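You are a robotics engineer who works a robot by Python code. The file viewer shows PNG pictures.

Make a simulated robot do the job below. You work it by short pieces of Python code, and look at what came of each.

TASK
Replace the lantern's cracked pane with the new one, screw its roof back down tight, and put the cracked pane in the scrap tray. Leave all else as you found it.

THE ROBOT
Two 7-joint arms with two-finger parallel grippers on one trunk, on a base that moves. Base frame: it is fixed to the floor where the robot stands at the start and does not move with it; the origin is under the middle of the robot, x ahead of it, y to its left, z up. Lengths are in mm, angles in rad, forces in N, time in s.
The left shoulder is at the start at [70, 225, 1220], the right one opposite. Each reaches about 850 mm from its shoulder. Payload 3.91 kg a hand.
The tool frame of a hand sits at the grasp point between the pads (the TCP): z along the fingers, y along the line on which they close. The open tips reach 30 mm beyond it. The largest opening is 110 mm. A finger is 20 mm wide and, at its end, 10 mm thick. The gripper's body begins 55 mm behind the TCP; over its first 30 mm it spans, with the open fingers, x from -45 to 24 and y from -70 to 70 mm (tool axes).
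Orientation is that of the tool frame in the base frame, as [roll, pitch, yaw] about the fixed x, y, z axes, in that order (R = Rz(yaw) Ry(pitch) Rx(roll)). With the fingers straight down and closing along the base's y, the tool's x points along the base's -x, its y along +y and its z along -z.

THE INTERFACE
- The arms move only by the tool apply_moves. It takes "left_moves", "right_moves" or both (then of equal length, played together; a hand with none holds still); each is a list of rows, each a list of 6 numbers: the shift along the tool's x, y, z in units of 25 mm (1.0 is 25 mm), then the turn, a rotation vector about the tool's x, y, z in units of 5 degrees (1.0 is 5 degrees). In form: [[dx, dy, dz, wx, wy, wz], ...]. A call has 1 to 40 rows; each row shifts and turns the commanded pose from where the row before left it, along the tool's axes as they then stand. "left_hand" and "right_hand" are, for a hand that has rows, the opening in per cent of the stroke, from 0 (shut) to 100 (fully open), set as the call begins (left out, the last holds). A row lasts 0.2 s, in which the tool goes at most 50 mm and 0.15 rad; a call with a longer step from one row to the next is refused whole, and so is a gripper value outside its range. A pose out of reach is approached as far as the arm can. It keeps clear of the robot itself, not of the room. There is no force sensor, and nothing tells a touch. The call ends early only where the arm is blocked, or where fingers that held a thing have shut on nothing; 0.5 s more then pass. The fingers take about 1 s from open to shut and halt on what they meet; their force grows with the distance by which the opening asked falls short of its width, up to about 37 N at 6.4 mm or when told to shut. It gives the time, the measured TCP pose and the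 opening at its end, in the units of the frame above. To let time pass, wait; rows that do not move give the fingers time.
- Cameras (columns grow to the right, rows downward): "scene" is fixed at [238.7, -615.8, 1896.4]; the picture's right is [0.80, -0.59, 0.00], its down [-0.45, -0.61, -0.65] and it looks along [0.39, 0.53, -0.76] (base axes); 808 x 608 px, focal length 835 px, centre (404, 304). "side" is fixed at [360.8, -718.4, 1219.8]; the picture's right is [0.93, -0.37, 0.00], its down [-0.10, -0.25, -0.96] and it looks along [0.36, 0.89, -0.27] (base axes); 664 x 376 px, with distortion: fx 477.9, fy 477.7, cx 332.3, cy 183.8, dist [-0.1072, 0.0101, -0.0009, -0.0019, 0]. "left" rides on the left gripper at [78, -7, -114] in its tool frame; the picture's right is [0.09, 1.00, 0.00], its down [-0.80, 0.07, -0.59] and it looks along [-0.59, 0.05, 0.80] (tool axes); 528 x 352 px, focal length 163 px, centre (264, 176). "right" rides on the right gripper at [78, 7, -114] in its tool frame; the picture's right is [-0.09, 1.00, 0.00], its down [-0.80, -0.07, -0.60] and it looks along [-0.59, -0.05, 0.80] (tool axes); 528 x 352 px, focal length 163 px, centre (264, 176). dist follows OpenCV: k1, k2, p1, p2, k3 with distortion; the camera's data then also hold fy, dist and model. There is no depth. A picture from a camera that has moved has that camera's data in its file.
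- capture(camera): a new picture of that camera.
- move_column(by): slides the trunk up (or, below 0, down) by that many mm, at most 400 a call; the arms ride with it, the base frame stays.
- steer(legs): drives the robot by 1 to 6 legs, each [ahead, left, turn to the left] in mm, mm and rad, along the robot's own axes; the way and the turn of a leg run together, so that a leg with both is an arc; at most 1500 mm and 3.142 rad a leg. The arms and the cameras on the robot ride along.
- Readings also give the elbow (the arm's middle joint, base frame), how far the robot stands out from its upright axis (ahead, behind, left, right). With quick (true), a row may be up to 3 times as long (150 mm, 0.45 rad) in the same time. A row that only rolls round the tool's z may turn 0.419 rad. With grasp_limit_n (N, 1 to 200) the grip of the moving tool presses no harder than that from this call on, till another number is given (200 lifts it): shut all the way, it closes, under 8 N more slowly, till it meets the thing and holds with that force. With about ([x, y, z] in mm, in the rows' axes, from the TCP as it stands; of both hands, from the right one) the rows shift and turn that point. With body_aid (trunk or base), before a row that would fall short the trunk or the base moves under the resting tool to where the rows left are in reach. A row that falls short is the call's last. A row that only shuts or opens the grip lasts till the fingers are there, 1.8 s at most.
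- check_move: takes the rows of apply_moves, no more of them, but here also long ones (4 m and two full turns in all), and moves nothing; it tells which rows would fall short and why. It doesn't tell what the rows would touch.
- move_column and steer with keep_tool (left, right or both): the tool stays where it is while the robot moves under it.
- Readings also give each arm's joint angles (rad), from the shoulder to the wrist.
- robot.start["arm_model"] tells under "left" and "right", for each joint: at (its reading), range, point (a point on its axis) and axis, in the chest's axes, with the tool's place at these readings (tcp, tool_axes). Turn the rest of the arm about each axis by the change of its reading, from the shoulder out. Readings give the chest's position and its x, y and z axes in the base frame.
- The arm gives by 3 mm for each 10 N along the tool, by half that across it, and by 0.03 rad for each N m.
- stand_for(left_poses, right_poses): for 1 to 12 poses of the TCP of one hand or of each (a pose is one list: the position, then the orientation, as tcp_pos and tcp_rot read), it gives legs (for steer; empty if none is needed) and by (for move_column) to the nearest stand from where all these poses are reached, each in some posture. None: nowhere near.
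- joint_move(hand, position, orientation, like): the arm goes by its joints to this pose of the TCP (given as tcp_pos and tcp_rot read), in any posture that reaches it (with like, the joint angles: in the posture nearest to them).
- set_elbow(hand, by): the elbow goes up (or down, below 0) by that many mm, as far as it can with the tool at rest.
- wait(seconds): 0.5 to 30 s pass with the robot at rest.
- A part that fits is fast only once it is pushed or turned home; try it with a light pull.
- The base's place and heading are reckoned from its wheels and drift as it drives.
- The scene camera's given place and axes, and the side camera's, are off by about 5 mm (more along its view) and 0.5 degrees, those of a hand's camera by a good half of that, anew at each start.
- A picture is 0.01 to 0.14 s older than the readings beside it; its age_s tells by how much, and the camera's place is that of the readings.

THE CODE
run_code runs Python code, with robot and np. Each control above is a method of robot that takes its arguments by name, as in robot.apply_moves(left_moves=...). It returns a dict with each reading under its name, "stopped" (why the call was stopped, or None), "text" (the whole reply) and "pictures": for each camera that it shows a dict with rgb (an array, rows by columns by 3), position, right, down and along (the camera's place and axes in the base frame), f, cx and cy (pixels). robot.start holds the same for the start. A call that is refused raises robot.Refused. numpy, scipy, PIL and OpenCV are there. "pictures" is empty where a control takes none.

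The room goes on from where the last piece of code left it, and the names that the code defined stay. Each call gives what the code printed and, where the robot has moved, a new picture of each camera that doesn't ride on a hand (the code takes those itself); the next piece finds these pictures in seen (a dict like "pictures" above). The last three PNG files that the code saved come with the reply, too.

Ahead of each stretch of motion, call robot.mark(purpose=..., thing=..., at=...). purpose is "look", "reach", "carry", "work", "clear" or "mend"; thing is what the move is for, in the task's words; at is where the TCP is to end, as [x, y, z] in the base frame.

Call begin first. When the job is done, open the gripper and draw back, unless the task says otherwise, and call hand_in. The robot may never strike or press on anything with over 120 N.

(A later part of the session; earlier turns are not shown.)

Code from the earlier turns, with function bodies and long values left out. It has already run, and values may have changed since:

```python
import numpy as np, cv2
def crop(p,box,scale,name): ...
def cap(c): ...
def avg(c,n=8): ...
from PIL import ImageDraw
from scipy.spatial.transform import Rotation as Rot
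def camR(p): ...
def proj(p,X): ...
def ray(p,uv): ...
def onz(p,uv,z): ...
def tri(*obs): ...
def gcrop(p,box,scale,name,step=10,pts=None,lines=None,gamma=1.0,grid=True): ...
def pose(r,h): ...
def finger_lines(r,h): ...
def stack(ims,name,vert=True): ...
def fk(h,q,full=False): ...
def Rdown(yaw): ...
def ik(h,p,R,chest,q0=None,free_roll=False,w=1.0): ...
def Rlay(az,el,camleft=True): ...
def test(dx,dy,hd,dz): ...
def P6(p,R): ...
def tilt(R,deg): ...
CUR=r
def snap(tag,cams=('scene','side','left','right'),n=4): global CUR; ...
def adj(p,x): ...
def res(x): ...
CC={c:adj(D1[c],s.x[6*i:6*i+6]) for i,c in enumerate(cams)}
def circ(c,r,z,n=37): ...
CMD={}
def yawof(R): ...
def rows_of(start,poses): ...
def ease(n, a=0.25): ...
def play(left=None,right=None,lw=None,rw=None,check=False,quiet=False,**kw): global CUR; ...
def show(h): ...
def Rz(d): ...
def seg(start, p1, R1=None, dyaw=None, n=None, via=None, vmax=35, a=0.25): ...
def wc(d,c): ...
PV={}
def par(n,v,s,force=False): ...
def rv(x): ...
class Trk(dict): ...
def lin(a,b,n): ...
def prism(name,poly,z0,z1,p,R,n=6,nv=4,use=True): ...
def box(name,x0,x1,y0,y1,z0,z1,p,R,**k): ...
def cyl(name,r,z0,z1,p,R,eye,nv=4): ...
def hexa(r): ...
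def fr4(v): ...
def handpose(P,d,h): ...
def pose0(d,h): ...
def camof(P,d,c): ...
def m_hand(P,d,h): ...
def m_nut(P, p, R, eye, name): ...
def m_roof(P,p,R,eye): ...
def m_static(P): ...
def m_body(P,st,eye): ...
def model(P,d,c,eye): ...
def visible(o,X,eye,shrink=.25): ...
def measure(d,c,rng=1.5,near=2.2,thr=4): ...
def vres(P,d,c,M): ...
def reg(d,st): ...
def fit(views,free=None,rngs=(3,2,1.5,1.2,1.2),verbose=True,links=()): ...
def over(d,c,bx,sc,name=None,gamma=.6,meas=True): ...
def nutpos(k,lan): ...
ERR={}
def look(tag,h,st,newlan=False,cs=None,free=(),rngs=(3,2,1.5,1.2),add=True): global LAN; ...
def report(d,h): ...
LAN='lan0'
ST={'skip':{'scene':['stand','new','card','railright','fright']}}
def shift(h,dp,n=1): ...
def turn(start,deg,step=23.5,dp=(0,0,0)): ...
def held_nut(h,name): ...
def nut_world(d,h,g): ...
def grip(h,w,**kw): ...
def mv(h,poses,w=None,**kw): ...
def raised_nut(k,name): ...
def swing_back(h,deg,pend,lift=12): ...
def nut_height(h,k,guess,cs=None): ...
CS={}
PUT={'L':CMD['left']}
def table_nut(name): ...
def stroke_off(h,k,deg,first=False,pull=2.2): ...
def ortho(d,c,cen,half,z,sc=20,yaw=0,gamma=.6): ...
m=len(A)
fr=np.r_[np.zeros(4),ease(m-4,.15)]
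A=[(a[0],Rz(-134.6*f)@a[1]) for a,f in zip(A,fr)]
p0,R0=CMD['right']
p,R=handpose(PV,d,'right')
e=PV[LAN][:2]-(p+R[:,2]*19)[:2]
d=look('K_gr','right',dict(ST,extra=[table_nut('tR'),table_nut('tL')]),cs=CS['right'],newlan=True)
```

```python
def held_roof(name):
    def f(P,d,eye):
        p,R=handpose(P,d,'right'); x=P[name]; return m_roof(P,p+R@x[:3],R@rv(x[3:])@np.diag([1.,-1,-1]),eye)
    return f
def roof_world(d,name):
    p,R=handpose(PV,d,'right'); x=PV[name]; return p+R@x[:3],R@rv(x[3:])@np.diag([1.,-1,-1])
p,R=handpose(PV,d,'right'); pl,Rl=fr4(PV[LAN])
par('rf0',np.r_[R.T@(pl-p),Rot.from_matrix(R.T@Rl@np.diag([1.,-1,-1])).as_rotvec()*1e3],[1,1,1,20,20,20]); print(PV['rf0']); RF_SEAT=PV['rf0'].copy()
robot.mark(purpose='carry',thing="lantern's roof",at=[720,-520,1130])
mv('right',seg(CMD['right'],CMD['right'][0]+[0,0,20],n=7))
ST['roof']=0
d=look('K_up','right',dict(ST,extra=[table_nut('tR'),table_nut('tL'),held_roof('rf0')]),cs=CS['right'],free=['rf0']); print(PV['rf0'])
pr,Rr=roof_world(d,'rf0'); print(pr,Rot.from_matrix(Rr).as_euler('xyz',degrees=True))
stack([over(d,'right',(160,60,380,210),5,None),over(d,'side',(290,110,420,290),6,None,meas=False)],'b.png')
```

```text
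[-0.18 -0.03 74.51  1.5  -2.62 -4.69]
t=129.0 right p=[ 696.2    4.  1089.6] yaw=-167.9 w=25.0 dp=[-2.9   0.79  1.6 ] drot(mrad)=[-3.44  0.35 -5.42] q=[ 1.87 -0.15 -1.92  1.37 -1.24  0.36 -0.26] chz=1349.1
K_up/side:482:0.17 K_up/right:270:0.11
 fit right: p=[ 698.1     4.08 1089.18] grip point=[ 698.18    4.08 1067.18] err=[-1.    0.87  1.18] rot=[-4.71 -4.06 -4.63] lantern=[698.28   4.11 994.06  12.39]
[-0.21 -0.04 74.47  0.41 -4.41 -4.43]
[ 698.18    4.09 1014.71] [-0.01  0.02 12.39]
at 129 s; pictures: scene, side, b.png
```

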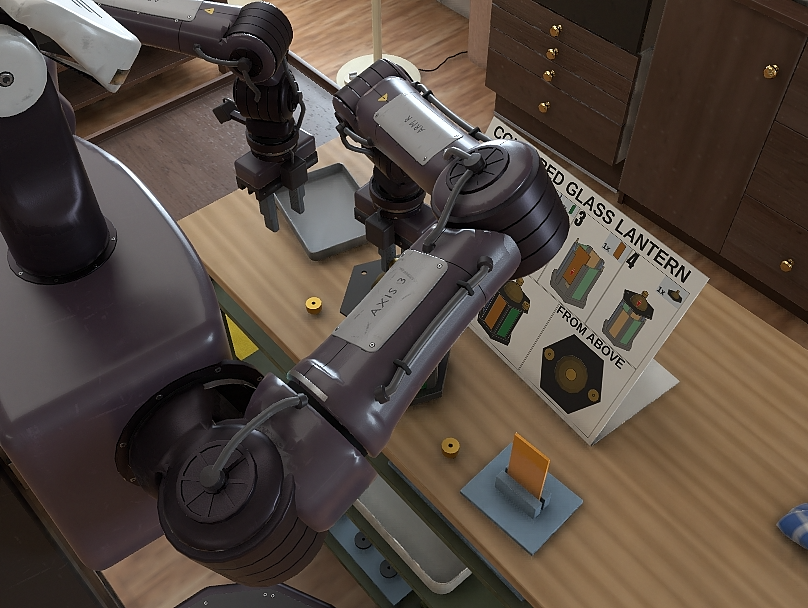

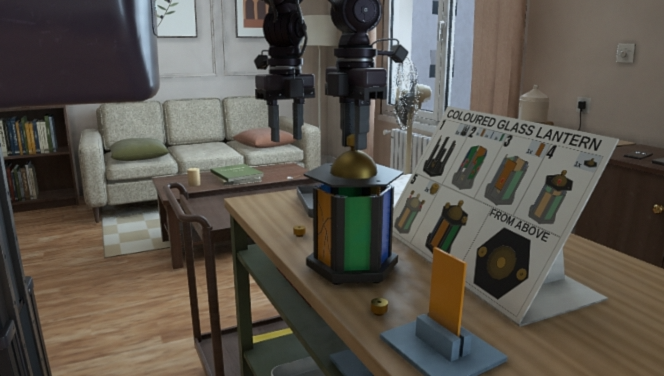

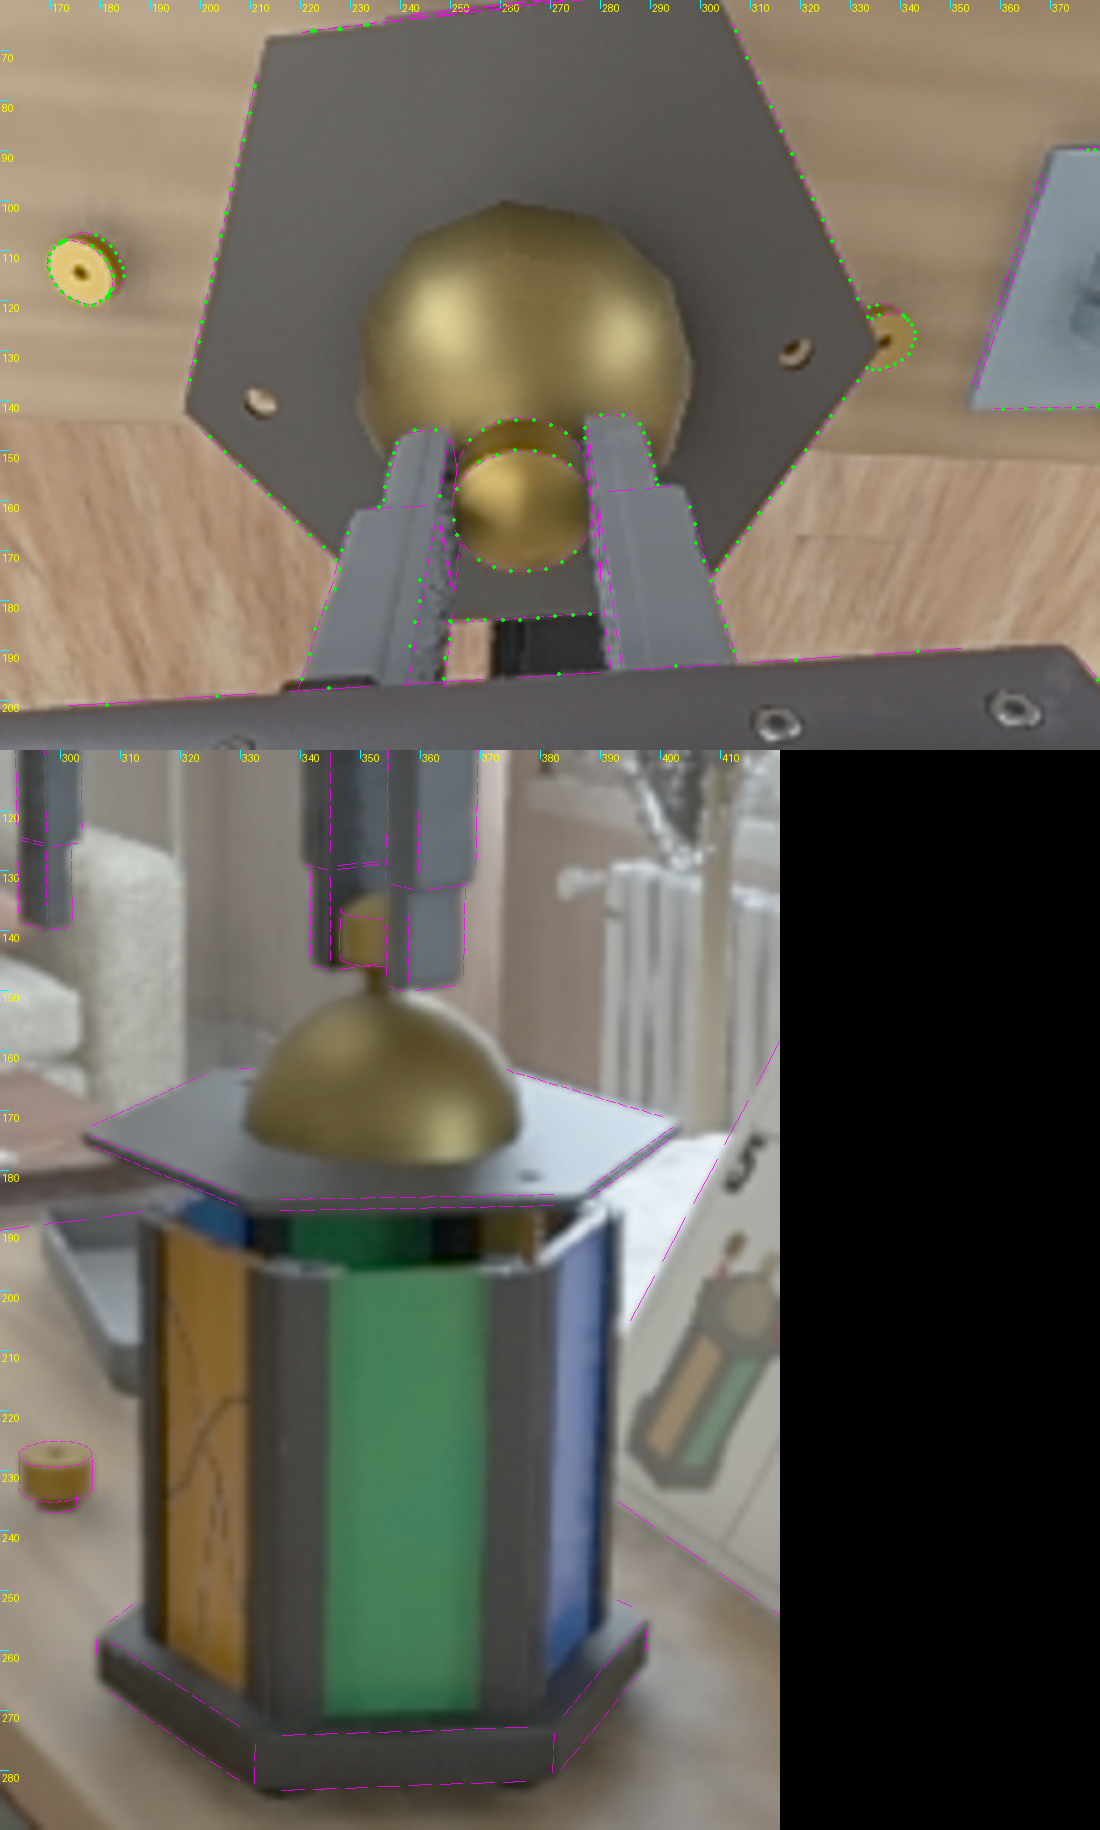

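```python
UP=CMD['right']
TL=-10
def pane_grip(top,yaw,dz=0):
    R=tilt(Rdown(yaw-90),TL); return np.array(top,float)+[0,0,dz-12.5]-17.5*R[:,2],R
pl,Rl=fr4(PV[LAN]); top=pl+Rl@[-57,0,-4]; print(top)
ph,Rh=pane_grip(top,12.45,45); ph=ph+[2,-.8,0]
p0=CMD['right'][0]
B=seg(CMD['right'],[745,-520,1115],via=[p0+[0,-10,45],[720,-200,1125]],vmax=40,a=.3)
A=seg(CMD['left'],ph,Rh,via=[ph+[0,20,40]],n=len(B)-6,a=.3); A=[CMD['left']]*6+A
print(len(B)); play(left=A,right=B,check=True)
pn,Rn=pane_grip(PV['new0'][:3],PV['new0'][3])
play(left=[CMD['left'],(ph+[0,0,60],Rh),(pn+[0,0,120],Rn),(pn,Rn)],right=[B[-1]],check=True)
ch=np.array(CUR['chest position'])+[5.6,.85,-3.2]
q,e,m=ik('right',B[-1][0],B[-1][1],ch,CUR['right_joint angles']); J=fk('right',q,True)[2]+ch; print(q,e,m,J[3],proj(CC['scene'],J[1:]))
q,e,m=ik('left',pn,Rn,ch,CUR['left_joint angles']); J=fk('left',q,True)[2]+ch; print(q,e,m,J[3:])
```

```text
[642.61  -8.12 990.06]
20
every row is in reach
every row is in reach
[ 2.17  1.06 -2.32  1.54 -1.37  0.29 -1.39] 0.005804643694532957 0.09802137615967665 [ 465.34 -576.45 1425.71] [[251.04 498.37]
 [351.96 536.89]
 [678.14 628.81]
 [824.83 359.6 ]
 [818.43 421.81]
 [794.78 455.39]]
[ 1.47 -0.24 -1.84  1.1  -1.14  0.04  1.5 ] 0.007514422913972222 0.1619371242260974 [[ 611.38   38.29 1314.13]
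 [ 692.59 -225.81 1241.41]
 [ 697.53 -238.06 1167.52]
 [ 698.89 -247.5  1113.36]]
at 129 s; pictures: scene, side
```

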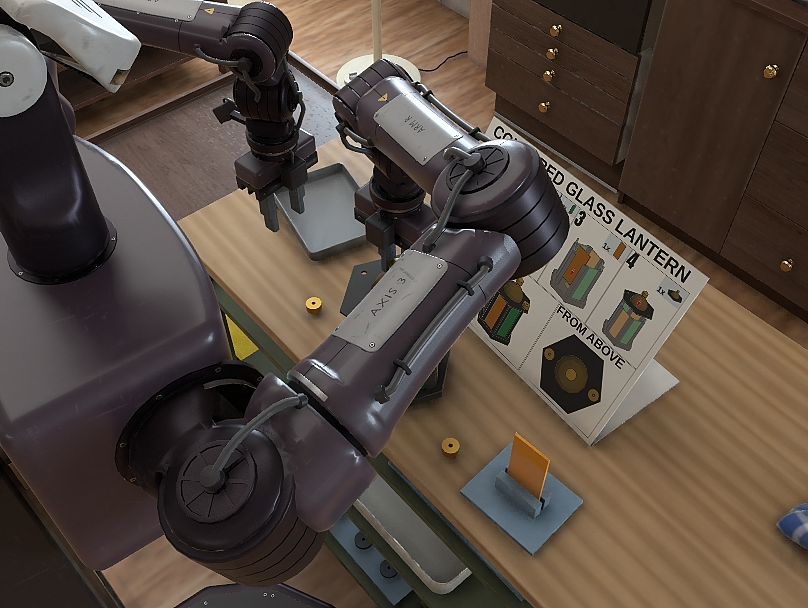

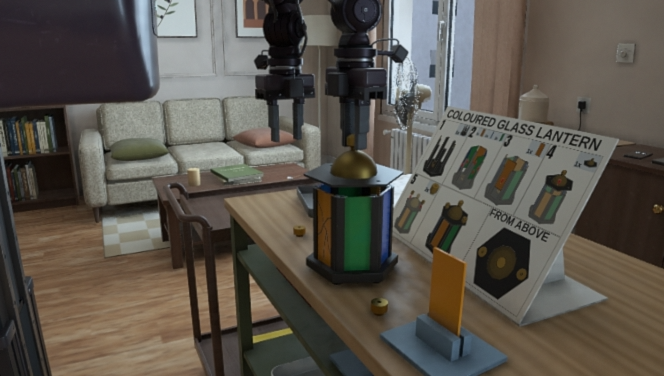

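```python
robot.mark(purpose='reach',thing='cracked pane',at=[642,-5,995])
play(left=A,right=B,lw=26)
ST['skip']={'scene':['stand','new','fright','railright']}; ST['hands']=('left',)
EX=[table_nut('tR'),table_nut('tL')]
d=look('P_hover','left',dict(ST,extra=EX),newlan=False)
gcrop(d['scene'],(320,230,470,420),7,'a.png',gamma=.6,grid=False)
gcrop(d['side'],(290,120,410,290),7,'b.png',gamma=.6,grid=False)
gcrop(d['left'],(220,70,400,210),7,'c.png',gamma=.6,grid=False)
```

```text
t=134.0 left p=[ 641.9   -4.7 1042. ] yaw=-77.8 w=26.2 dp=[-2.05  1.26  2.2 ] drot(mrad)=[-1.21  3.36 -3.71] q=[ 1.72  0.73 -1.92  2.12 -1.13 -0.03  1.58] chz=1349.2
t=134.0 right p=[ 739.3 -519.5 1115.6] yaw=-167.9 w=25.0 dp=[-5.7  0.5  0.6] drot(mrad)=[-2.47  0.56 -5.42] q=[ 2.25  1.03 -2.43  1.58 -1.31  0.33 -1.33] chz=1349.2
P_hover/scene:246:0.25 P_hover/side:341:0.13 P_hover/left:125:0.17
 fit left: p=[ 641.89   -5.   1039.67] grip point=[ 642.58   -8.78 1018.  ] err=[-2.06  0.95 -0.13] rot=[-2.    5.77 -3.26] lantern=[698.28   4.11 994.06  12.39]
at 134 s; pictures: scene, side, a.png, b.png, c.png
```

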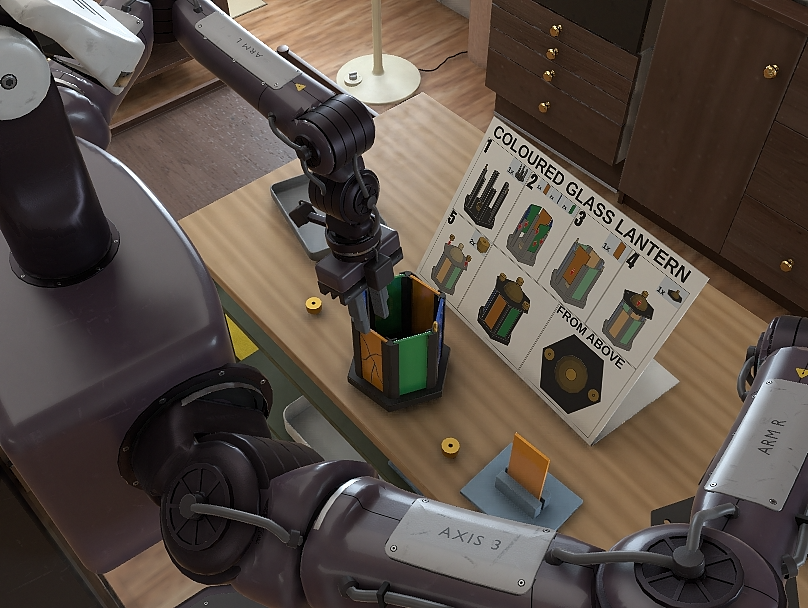

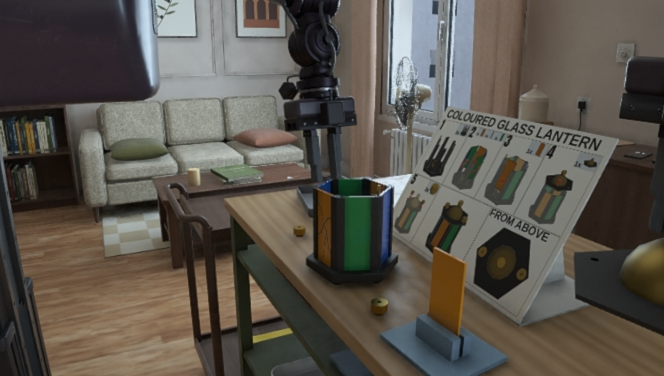

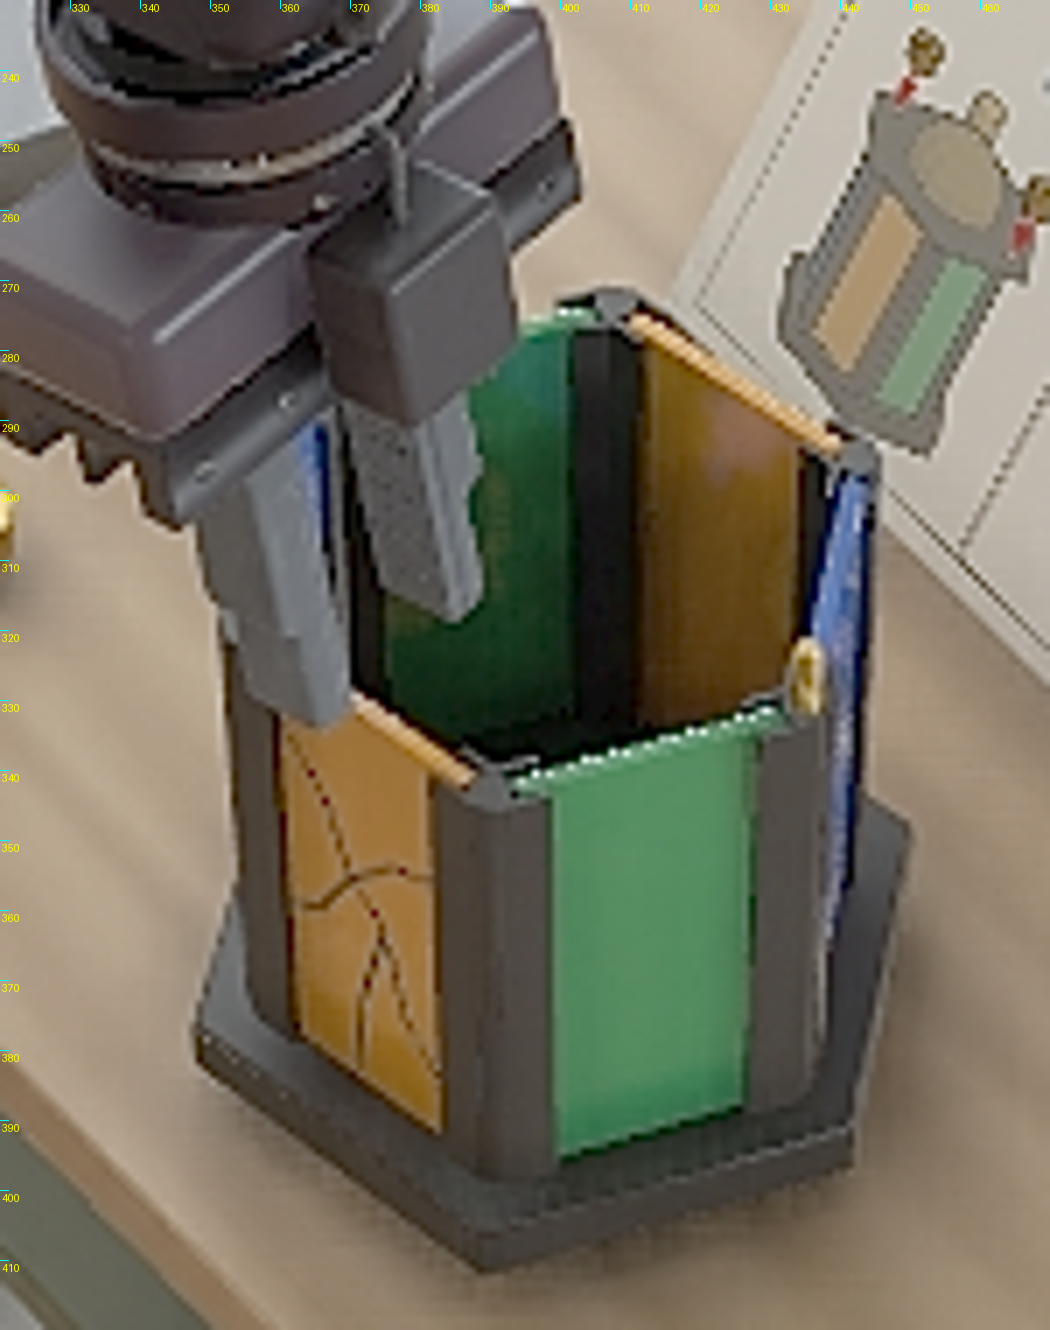

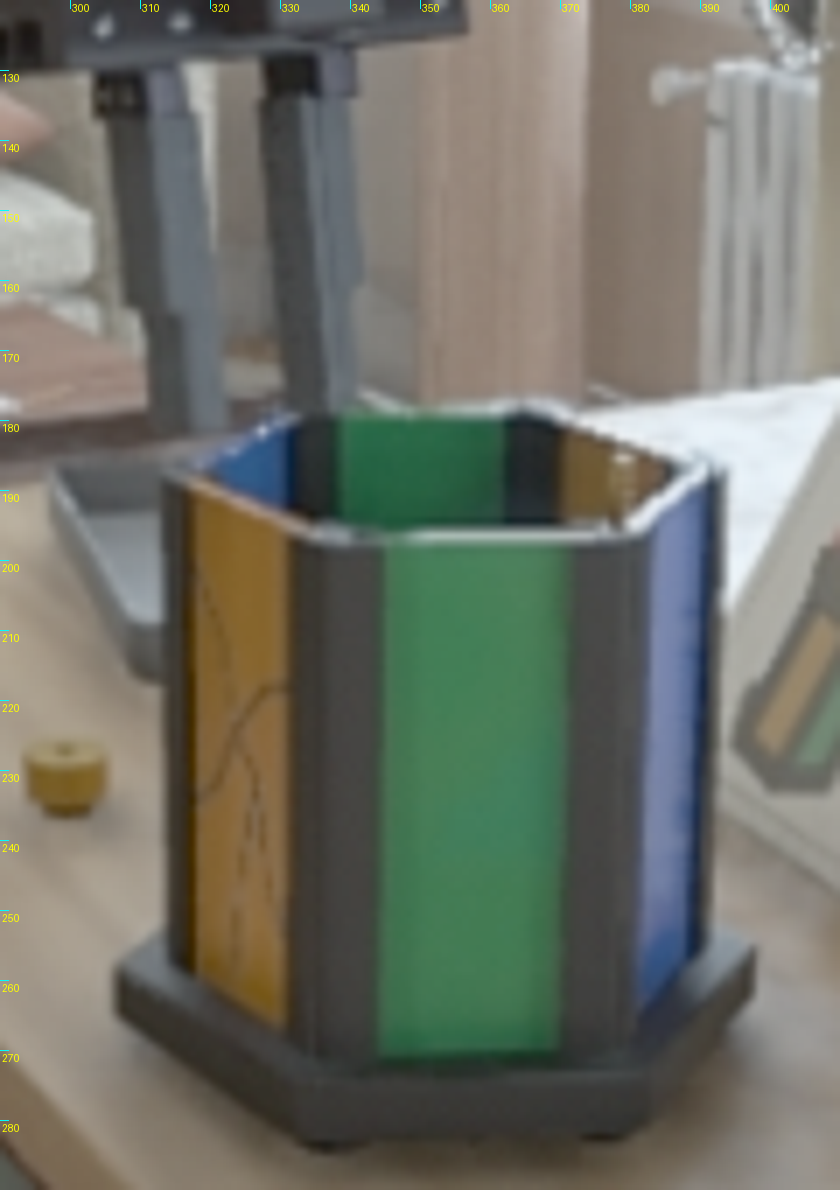

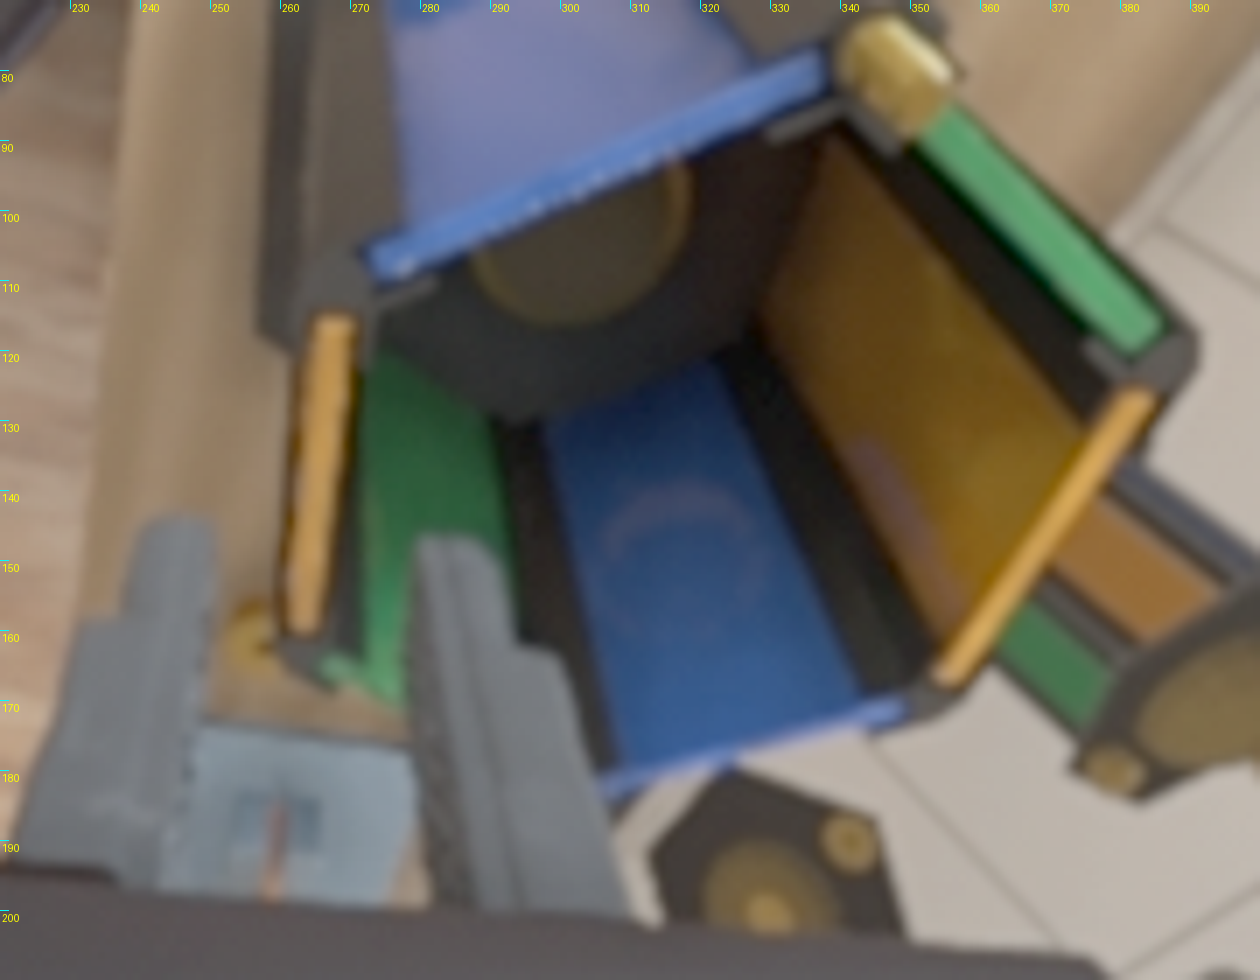

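```python
for i in range(6): par(f'pn{i}',[0,0],.5)
par('frm',[57.3,-4,-3.2,22.5,4.8,2.8],[1,1,.3,1,.7,.5])  # apothem, pane top, post top, flange end, flange outer, groove half
def m_open(P,d,eye):
    p,R=fr4(P[d['st']['lan']]); ap,zt,zp,fe,fo,gh=P['frm']; a,b,hh=P['paned']; zb=P['base'][1]; o=[]
    for i in range(6):
        c,s=np.cos(i*np.pi/3),np.sin(i*np.pi/3); Ri=R@np.array([[c,-s,0],[s,c,0],[0,0,1]]); dx,dy=P[f'pn{i}']
        if i or d['st'].get('pane0',1): o.append(box(f'pane{i}',-ap+dx-a,-ap+dx+a,dy-b,dy+b,zb,zt,p,Ri,n=7,nv=0))
        for sg in(1,-1):
            yo=(ap+fo)*.57735; yi=(ap-fo)*.57735
            o.append(prism('post',[[-ap-fo,sg*fe],[-ap-gh,sg*fe],[-ap-gh,sg*(yo-1.2)],[-ap-fo+.8,sg*(yo-.5)],[-ap-fo,sg*(yo-2.5)]],zb,zp,p,Ri,n=1,nv=7))
            o.append(prism('post',[[-ap+fo,sg*fe],[-ap+gh,sg*fe],[-ap+gh,sg*(yi+1.2)],[-ap+fo,sg*yi]],zb,zp,p,Ri,n=1,nv=7))
            o.append(prism('postc',[[-ap-gh-.5,sg*28.8],[-ap+gh+.5,sg*28.8],[-ap+gh+.5,sg*33],[-ap-gh-.5,sg*35.2]],zb,zp,p,Ri,use=False))
    for sg in(1,-1): o.append(cyl('stud',3,zp,12,p+R@[0,sg*P['dims'][0],0],R,eye,nv=3))
    return o
def m_body(P,st,eye):
    p,R=fr4(P[st['lan']]); b=P['base']
    o=[prism('base',hexa(b[0]),b[2],b[1],p,R,n=8,nv=2)]
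    if not st.get('open'): o.append(prism('walls',hexa(73),b[1],-2,p,R,use=False))
    return o
ST['open']=1; EX=EX[:2]+[m_open]
d['st'].update(open=1,extra=EX); par('lan_P',PV[LAN],[2,2,.05,1]); LAN='lan_P'; d['st']['lan']=LAN
PN=[f'pn{i}' for i in range(6)]
sd=fit([(d,c) for c in('scene','side','left')],free=['h_P_hover_left',LAN,'frm','paned']+PN,rngs=(2,1.5,1.2,1.2))
for n in [LAN,'frm','paned']+PN: print(n,PV[n],sd[n])
report(d,'left')
im=ortho(d,'left',PV[LAN],78,PV[LAN][2]-3.6,sc=8,yaw=PV[LAN][3]); dr=ImageDraw.Draw(im,'RGBA')
for v in range(-70,71,10):
    k=(78-v)*8; dr.line([(k,0),(k,im.height)],fill=(0,255,255,40)); dr.line([(0,k),(im.width,k)],fill=(0,255,255,40)); dr.text((k,0),str(v)); dr.text((0,k),str(v))
im.save('a.png')
over(d,'scene',(330,260,460,420),7,'b.png'); over(d,'left',(220,70,400,210),7,'c.png')
```

```text
P_hover/scene:390:0.25 P_hover/side:476:0.17 P_hover/left:316:0.17
lan_P [698.29   4.01 994.04  12.4 ] [0.07 0.09 0.05 0.05]
frm [57.3  -5.32 -3.43 21.41  4.97  3.17] [0.08 0.18 0.16 0.06 0.08 0.22]
paned [  2.11  27.66 130.  ] [0.06 0.07 2.  ]
pn0 [ 0.14 -0.14] [0.17 0.18]
pn1 [-0.04 -0.32] [0.21 0.35]
pn2 [-0.33  0.08] [0.21 0.28]
pn3 [-0.44  0.04] [0.19 0.22]
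pn4 [-0.23  0.05] [0.18 0.22]
pn5 [0.18 0.26] [0.14 0.11]
 fit left: p=[ 641.68   -5.32 1039.66] grip point=[ 642.37   -9.08 1017.99] err=[-2.27  0.64 -0.14] rot=[-1.48  5.93 -2.04] lantern=[698.29   4.01 994.04  12.4 ]
at 134 s; pictures: a.png, b.png, c.png
```

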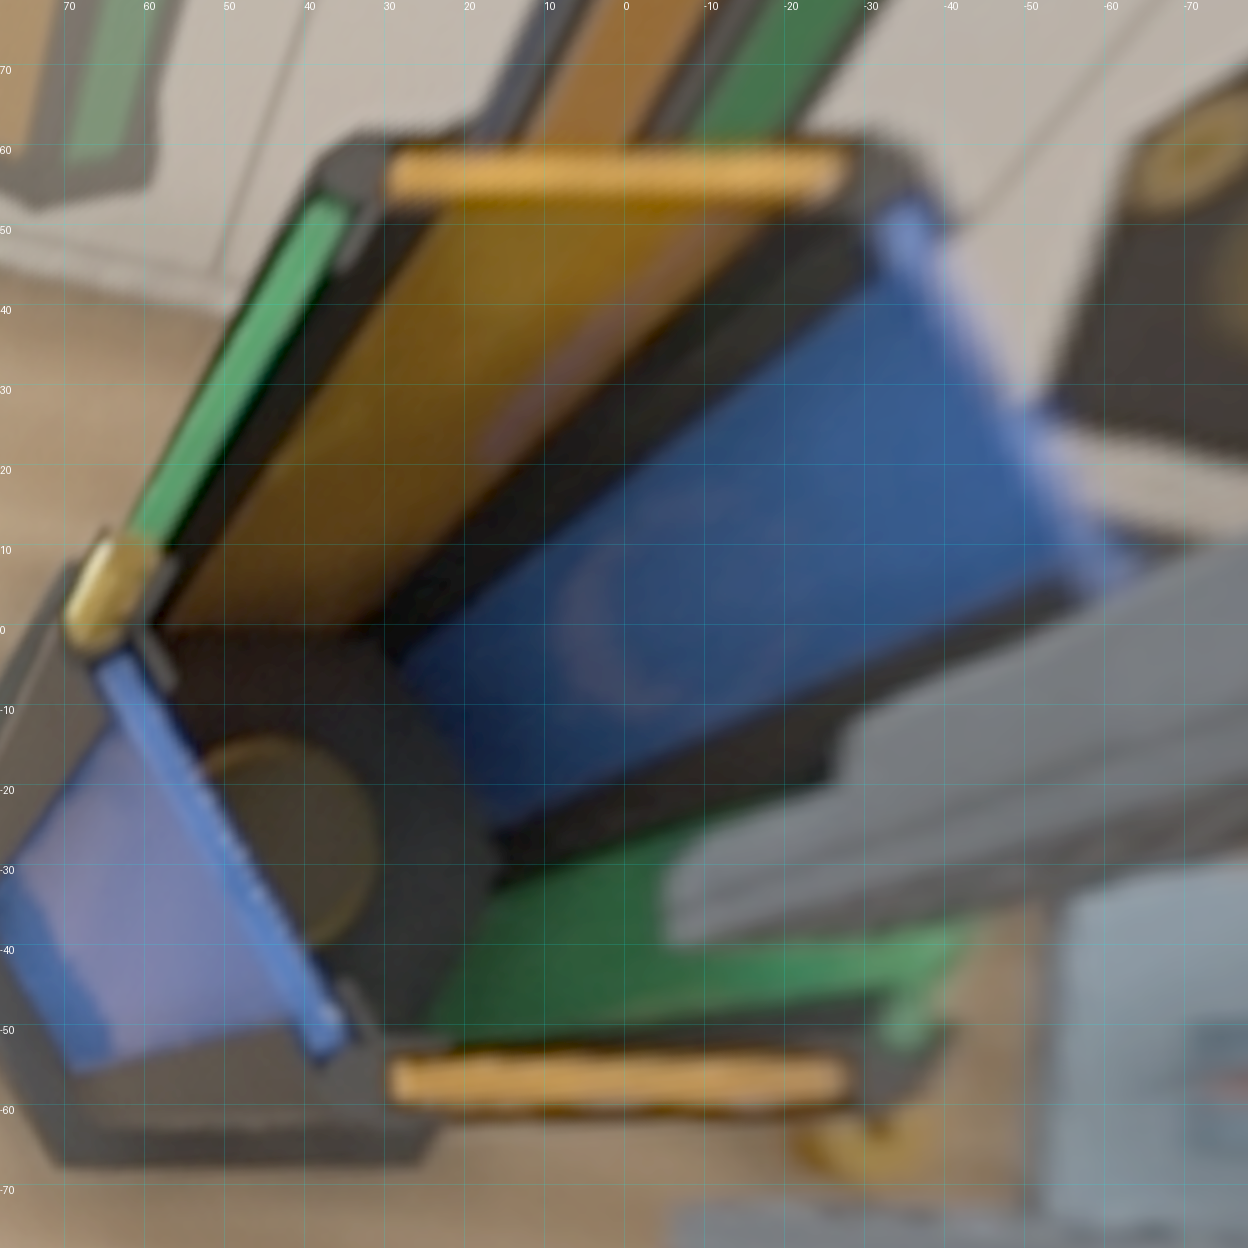

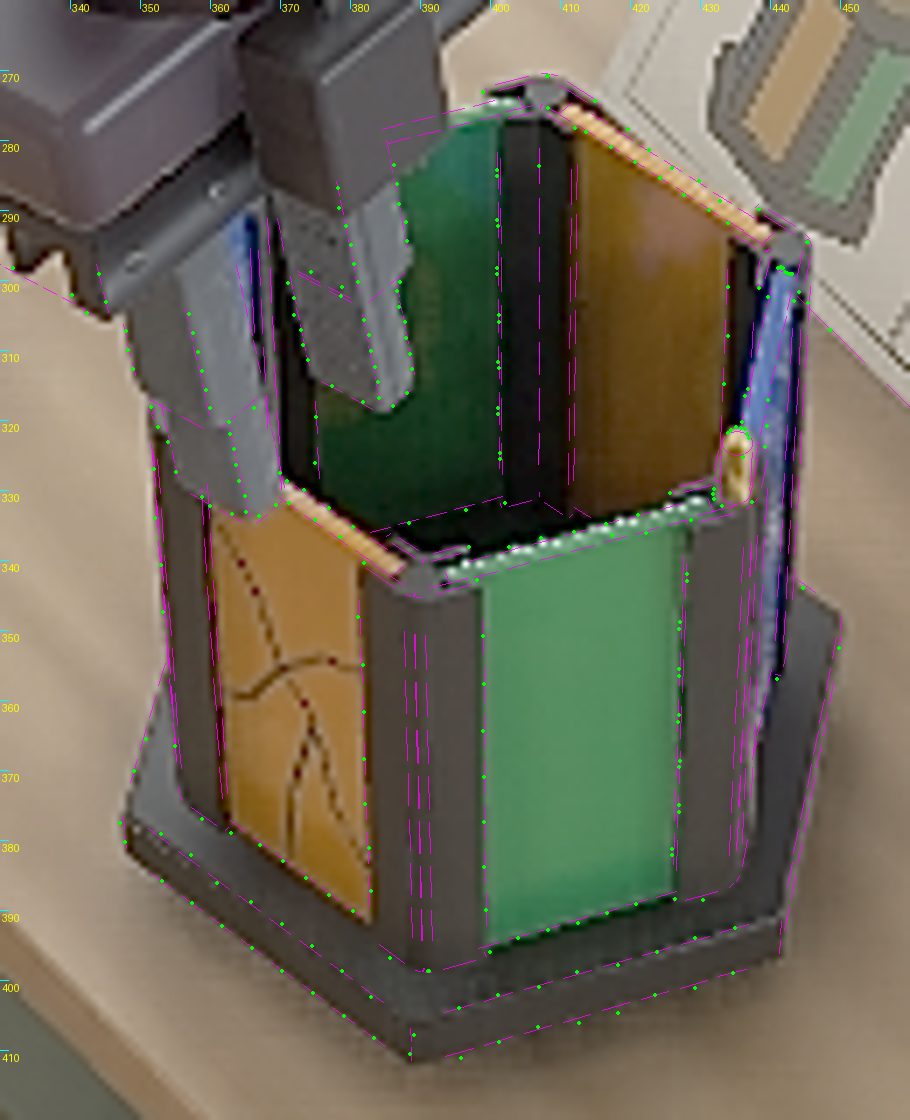

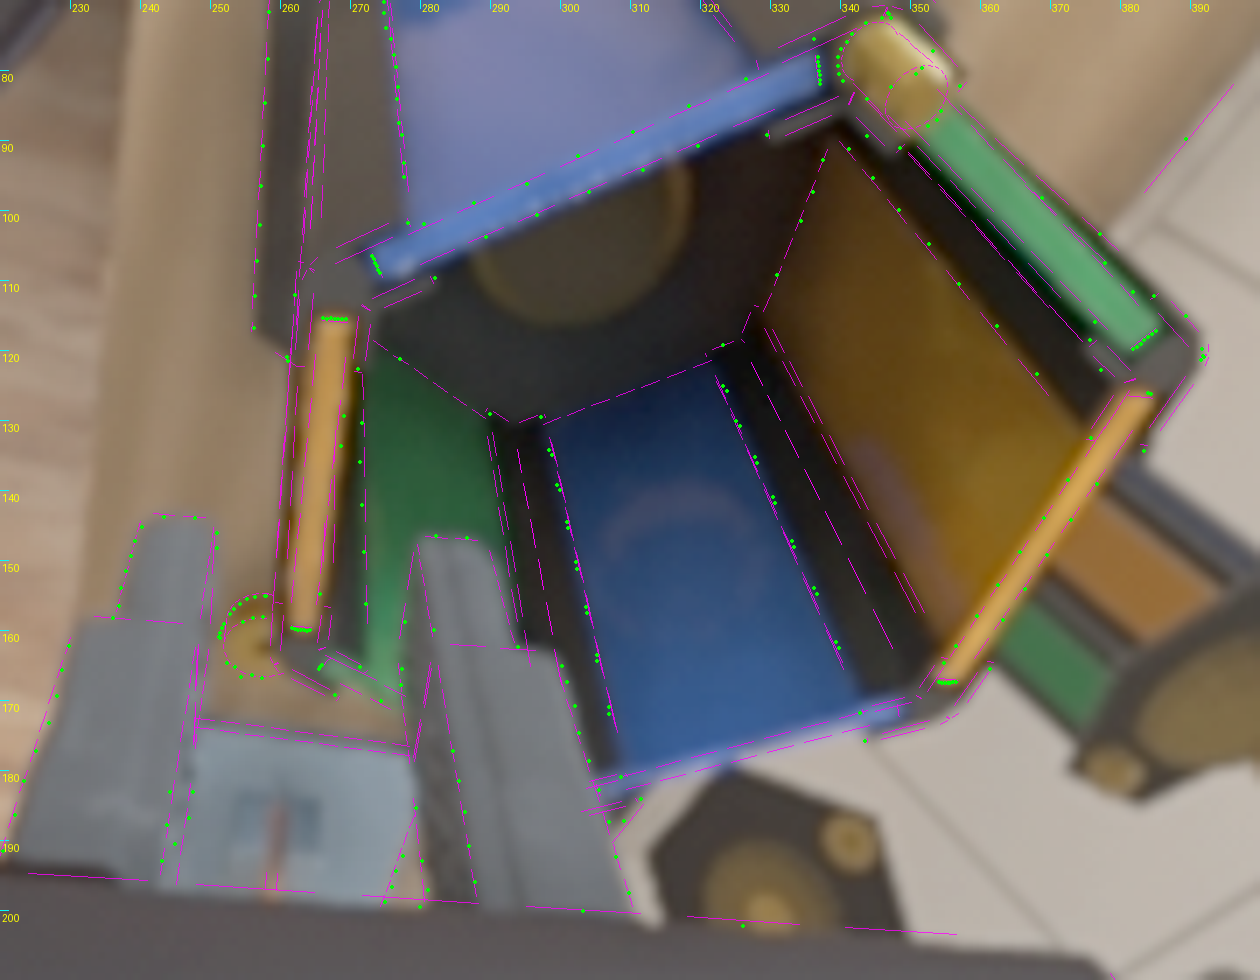

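```python
def slot(lan=None):
    p,R=fr4(PV[lan or LAN]); return p+R@[-PV['frm'][0],0,PV['frm'][1]],R
def corrected(h,p,R,k=1.0):
    return np.array(p)-ERR[h][0], rv(-k*ERR[h][1])@R
top,Rl=slot(); pg,Rg=pane_grip(top,PV[LAN][3]); print(top,pg)
pc,Rc=corrected('left',pg,Rg,.8)
mv('left',seg(CMD['left'],pc,Rc,n=6),w=16)
d=look('P_at','left',dict(ST,extra=EX))
p,R=handpose(PV,d,'left'); e=(pg+Rg[:,2]*17.5)-(p+R[:,2]*17.5); print('to go (lantern axes)',Rl.T@e,'rot',Rl.T@Rot.from_matrix(Rg@R.T).as_rotvec()*1e3)
over(d,'left',(220,70,400,210),6,'c.png')
```

```text
[642.33  -8.29 988.72] [641.68  -5.32 993.45]
t=135.6 left p=[641.9  -6.4 995.4] yaw=-77.8 w=16.1 dp=[-2.05 -0.44  1.81] drot(mrad)=[ 3.24  1.08 -5.05] q=[ 1.64  0.69 -1.99  2.06 -1.04 -0.12  1.52] chz=1349.3
P_at/scene:350:0.25 P_at/side:438:0.17 P_at/left:303:0.27
 fit left: p=[641.9   -6.27 992.71] grip point=[642.77  -9.92 971.03] err=[-2.05 -0.31 -0.88] rot=[ 2.88  1.92 -3.97] lantern=[698.29   4.01 994.04  12.4 ]
to go (lantern axes) [-0.06  0.92  0.75] rot [-3.35  3.63  2.35]
at 136 s; pictures: scene, side, c.png
```

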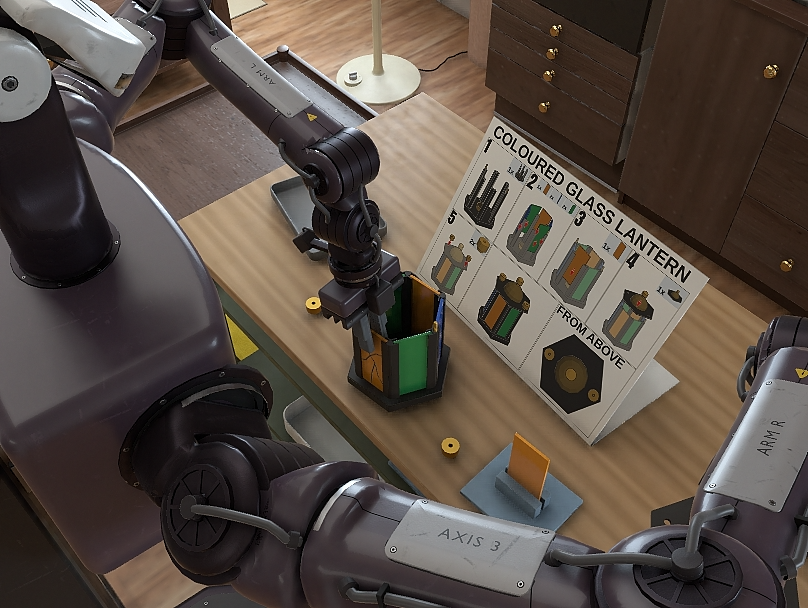

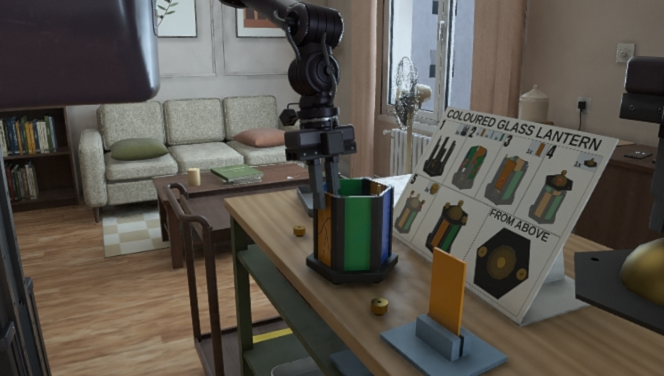

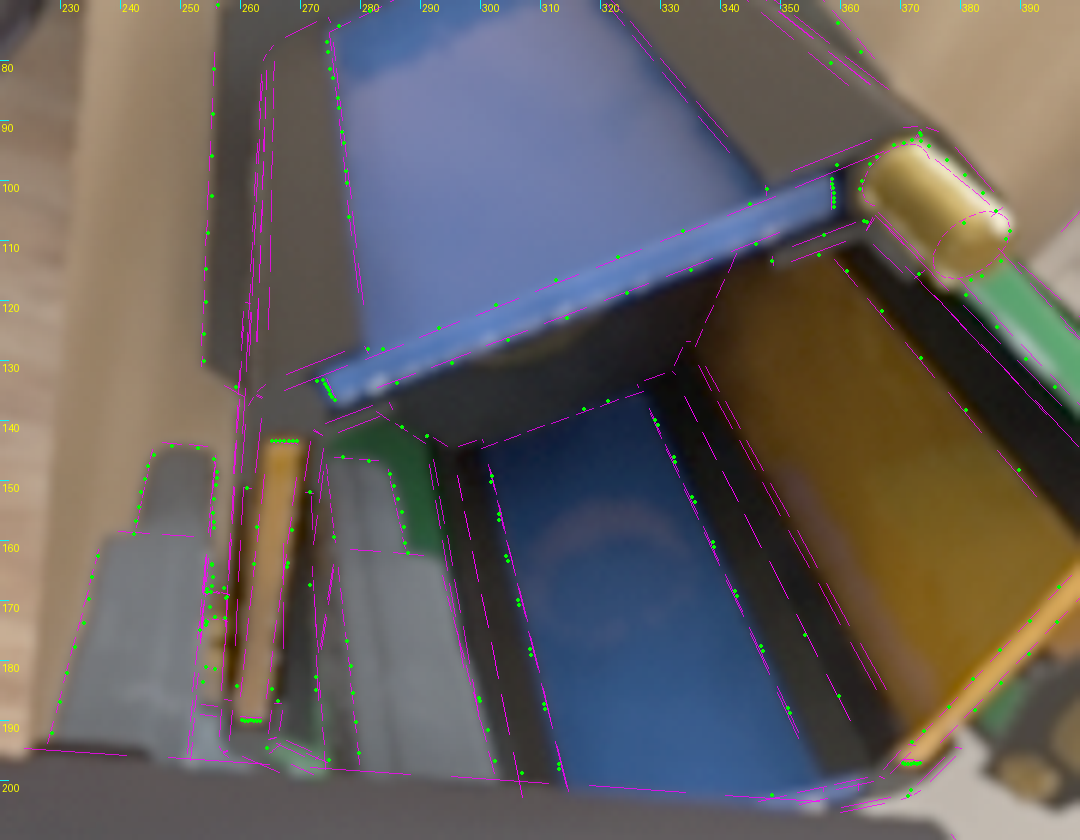

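```python
mv('left',[(CMD['left'][0]+Rl@[0,.5,.4],rv(Rl@[0,2.5,1.5])@CMD['left'][1])]*3,w=0)
RP=tilt(Rdown(-90),TL).T     # pane axes in the tool frame
def pane_world(P,d,name):
    p,R=handpose(P,d,'left'); x=P[name]; return p+R@x[:3],R@rv(x[3:])@RP
def held_pane(name):
    def f(P,d,eye):
        p,R=pane_world(P,d,name); a,b,hh=P['paned']; return [box('held',-a,a,-b,b,-hh,0,p,R,n=6,nv=22)]
    return f
def pane_report(d,name):
    p,R=pane_world(PV,d,name); top,Rl=slot(d['st']['lan']); b=p-R[:,2]*PV['paned'][2]
    rr=Rl.T@Rot.from_matrix(R@Rl.T).as_rotvec()*1e3
    print(' pane in hand',PV[name],'| top',Rl.T@(p-top),'bottom',Rl.T@(b-top),'rot',rr); return Rl.T@(b-top),rr
p,R=handpose(PV,d,'left'); par('pc',np.r_[R.T@(top-p),0,0,0],[1,.3,1,5,10,5])
ST['pane0']=0
d=look('P_gr','left',dict(ST,extra=EX+[held_pane('pc')]),free=['pc']); pane_report(d,'pc')
PANE_IN=CMD['left']
if 1.5<CUR['left_width']<6:
    robot.mark(purpose='work',thing='pull cracked pane out of its grooves',at=[642,-5,1133])
    mv('left',seg(CMD['left'],CMD['left'][0]+[0,0,138],n=14))
    par('pc2',PV['pc'],[1,.3,1,5,10,5])
    d=look('P_out','left',dict(ST,extra=EX+[held_pane('pc2')]),free=['pc2','paned'],newlan=True); pane_report(d,'pc2'); print(PV['paned'])
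    PANE_OUT=CMD['left']
    over(d,'scene',(320,220,460,380),7,'a.png'); over(d,'side',(290,80,410,220),7,'b.png'); over(d,'left',(225,60,355,205),7,'c.png')
```

```text
t=136.4 left p=[642.1  -5.7 995.4] yaw=-77.7 w=3.5 dp=[-1.74 -0.23  1.41] drot(mrad)=[ 5.73 -0.93 -5.56] q=[ 1.65  0.7  -1.99  2.06 -1.04 -0.12  1.52] chz=1349.3
P_gr/scene:339:0.25 P_gr/side:432:0.17 P_gr/left:256:0.23
 fit left: p=[641.59  -5.37 993.54] grip point=[642.44  -8.98 971.85] err=[-2.25  0.1  -0.45] rot=[ 4.71  0.82 -4.93] lantern=[698.29   4.01 994.04  12.4 ]
 pane in hand [-1.56  0.11  4.81  0.16  2.37  0.48] | top [0.02 0.66 0.34] bottom [   0.35    1.61 -129.66] rot [ 7.28 -2.53 -2.29]
t=139.5 left p=[ 640.3   -5.5 1134.3] yaw=-77.6 w=3.4 dp=[-3.54 -0.03  2.31] drot(mrad)=[ 5.73 -0.93 -3.56] q=[ 1.93  0.76 -1.79  2.19 -1.27  0.2   1.67] chz=1349.3
P_out/scene:390:0.25 P_out/side:473:0.17 P_out/left:316:0.17
 fit left: p=[ 641.06   -6.05 1132.86] grip point=[ 641.9    -9.71 1111.19] err=[-2.79 -0.58  0.87] rot=[ 2.85  0.94 -4.41] lantern=[698.22   4.   994.    12.46]
 pane in hand [-1.88  0.26  5.02  1.41 -0.67  2.12] | top [ -0.43  -0.19 139.56] bottom [-0.29  0.12  9.81] rot [ 2.46 -1.06 -4.65]
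[  1.98  27.52 129.75]
at 139 s; pictures: scene, side, a.png, b.png, c.png
```

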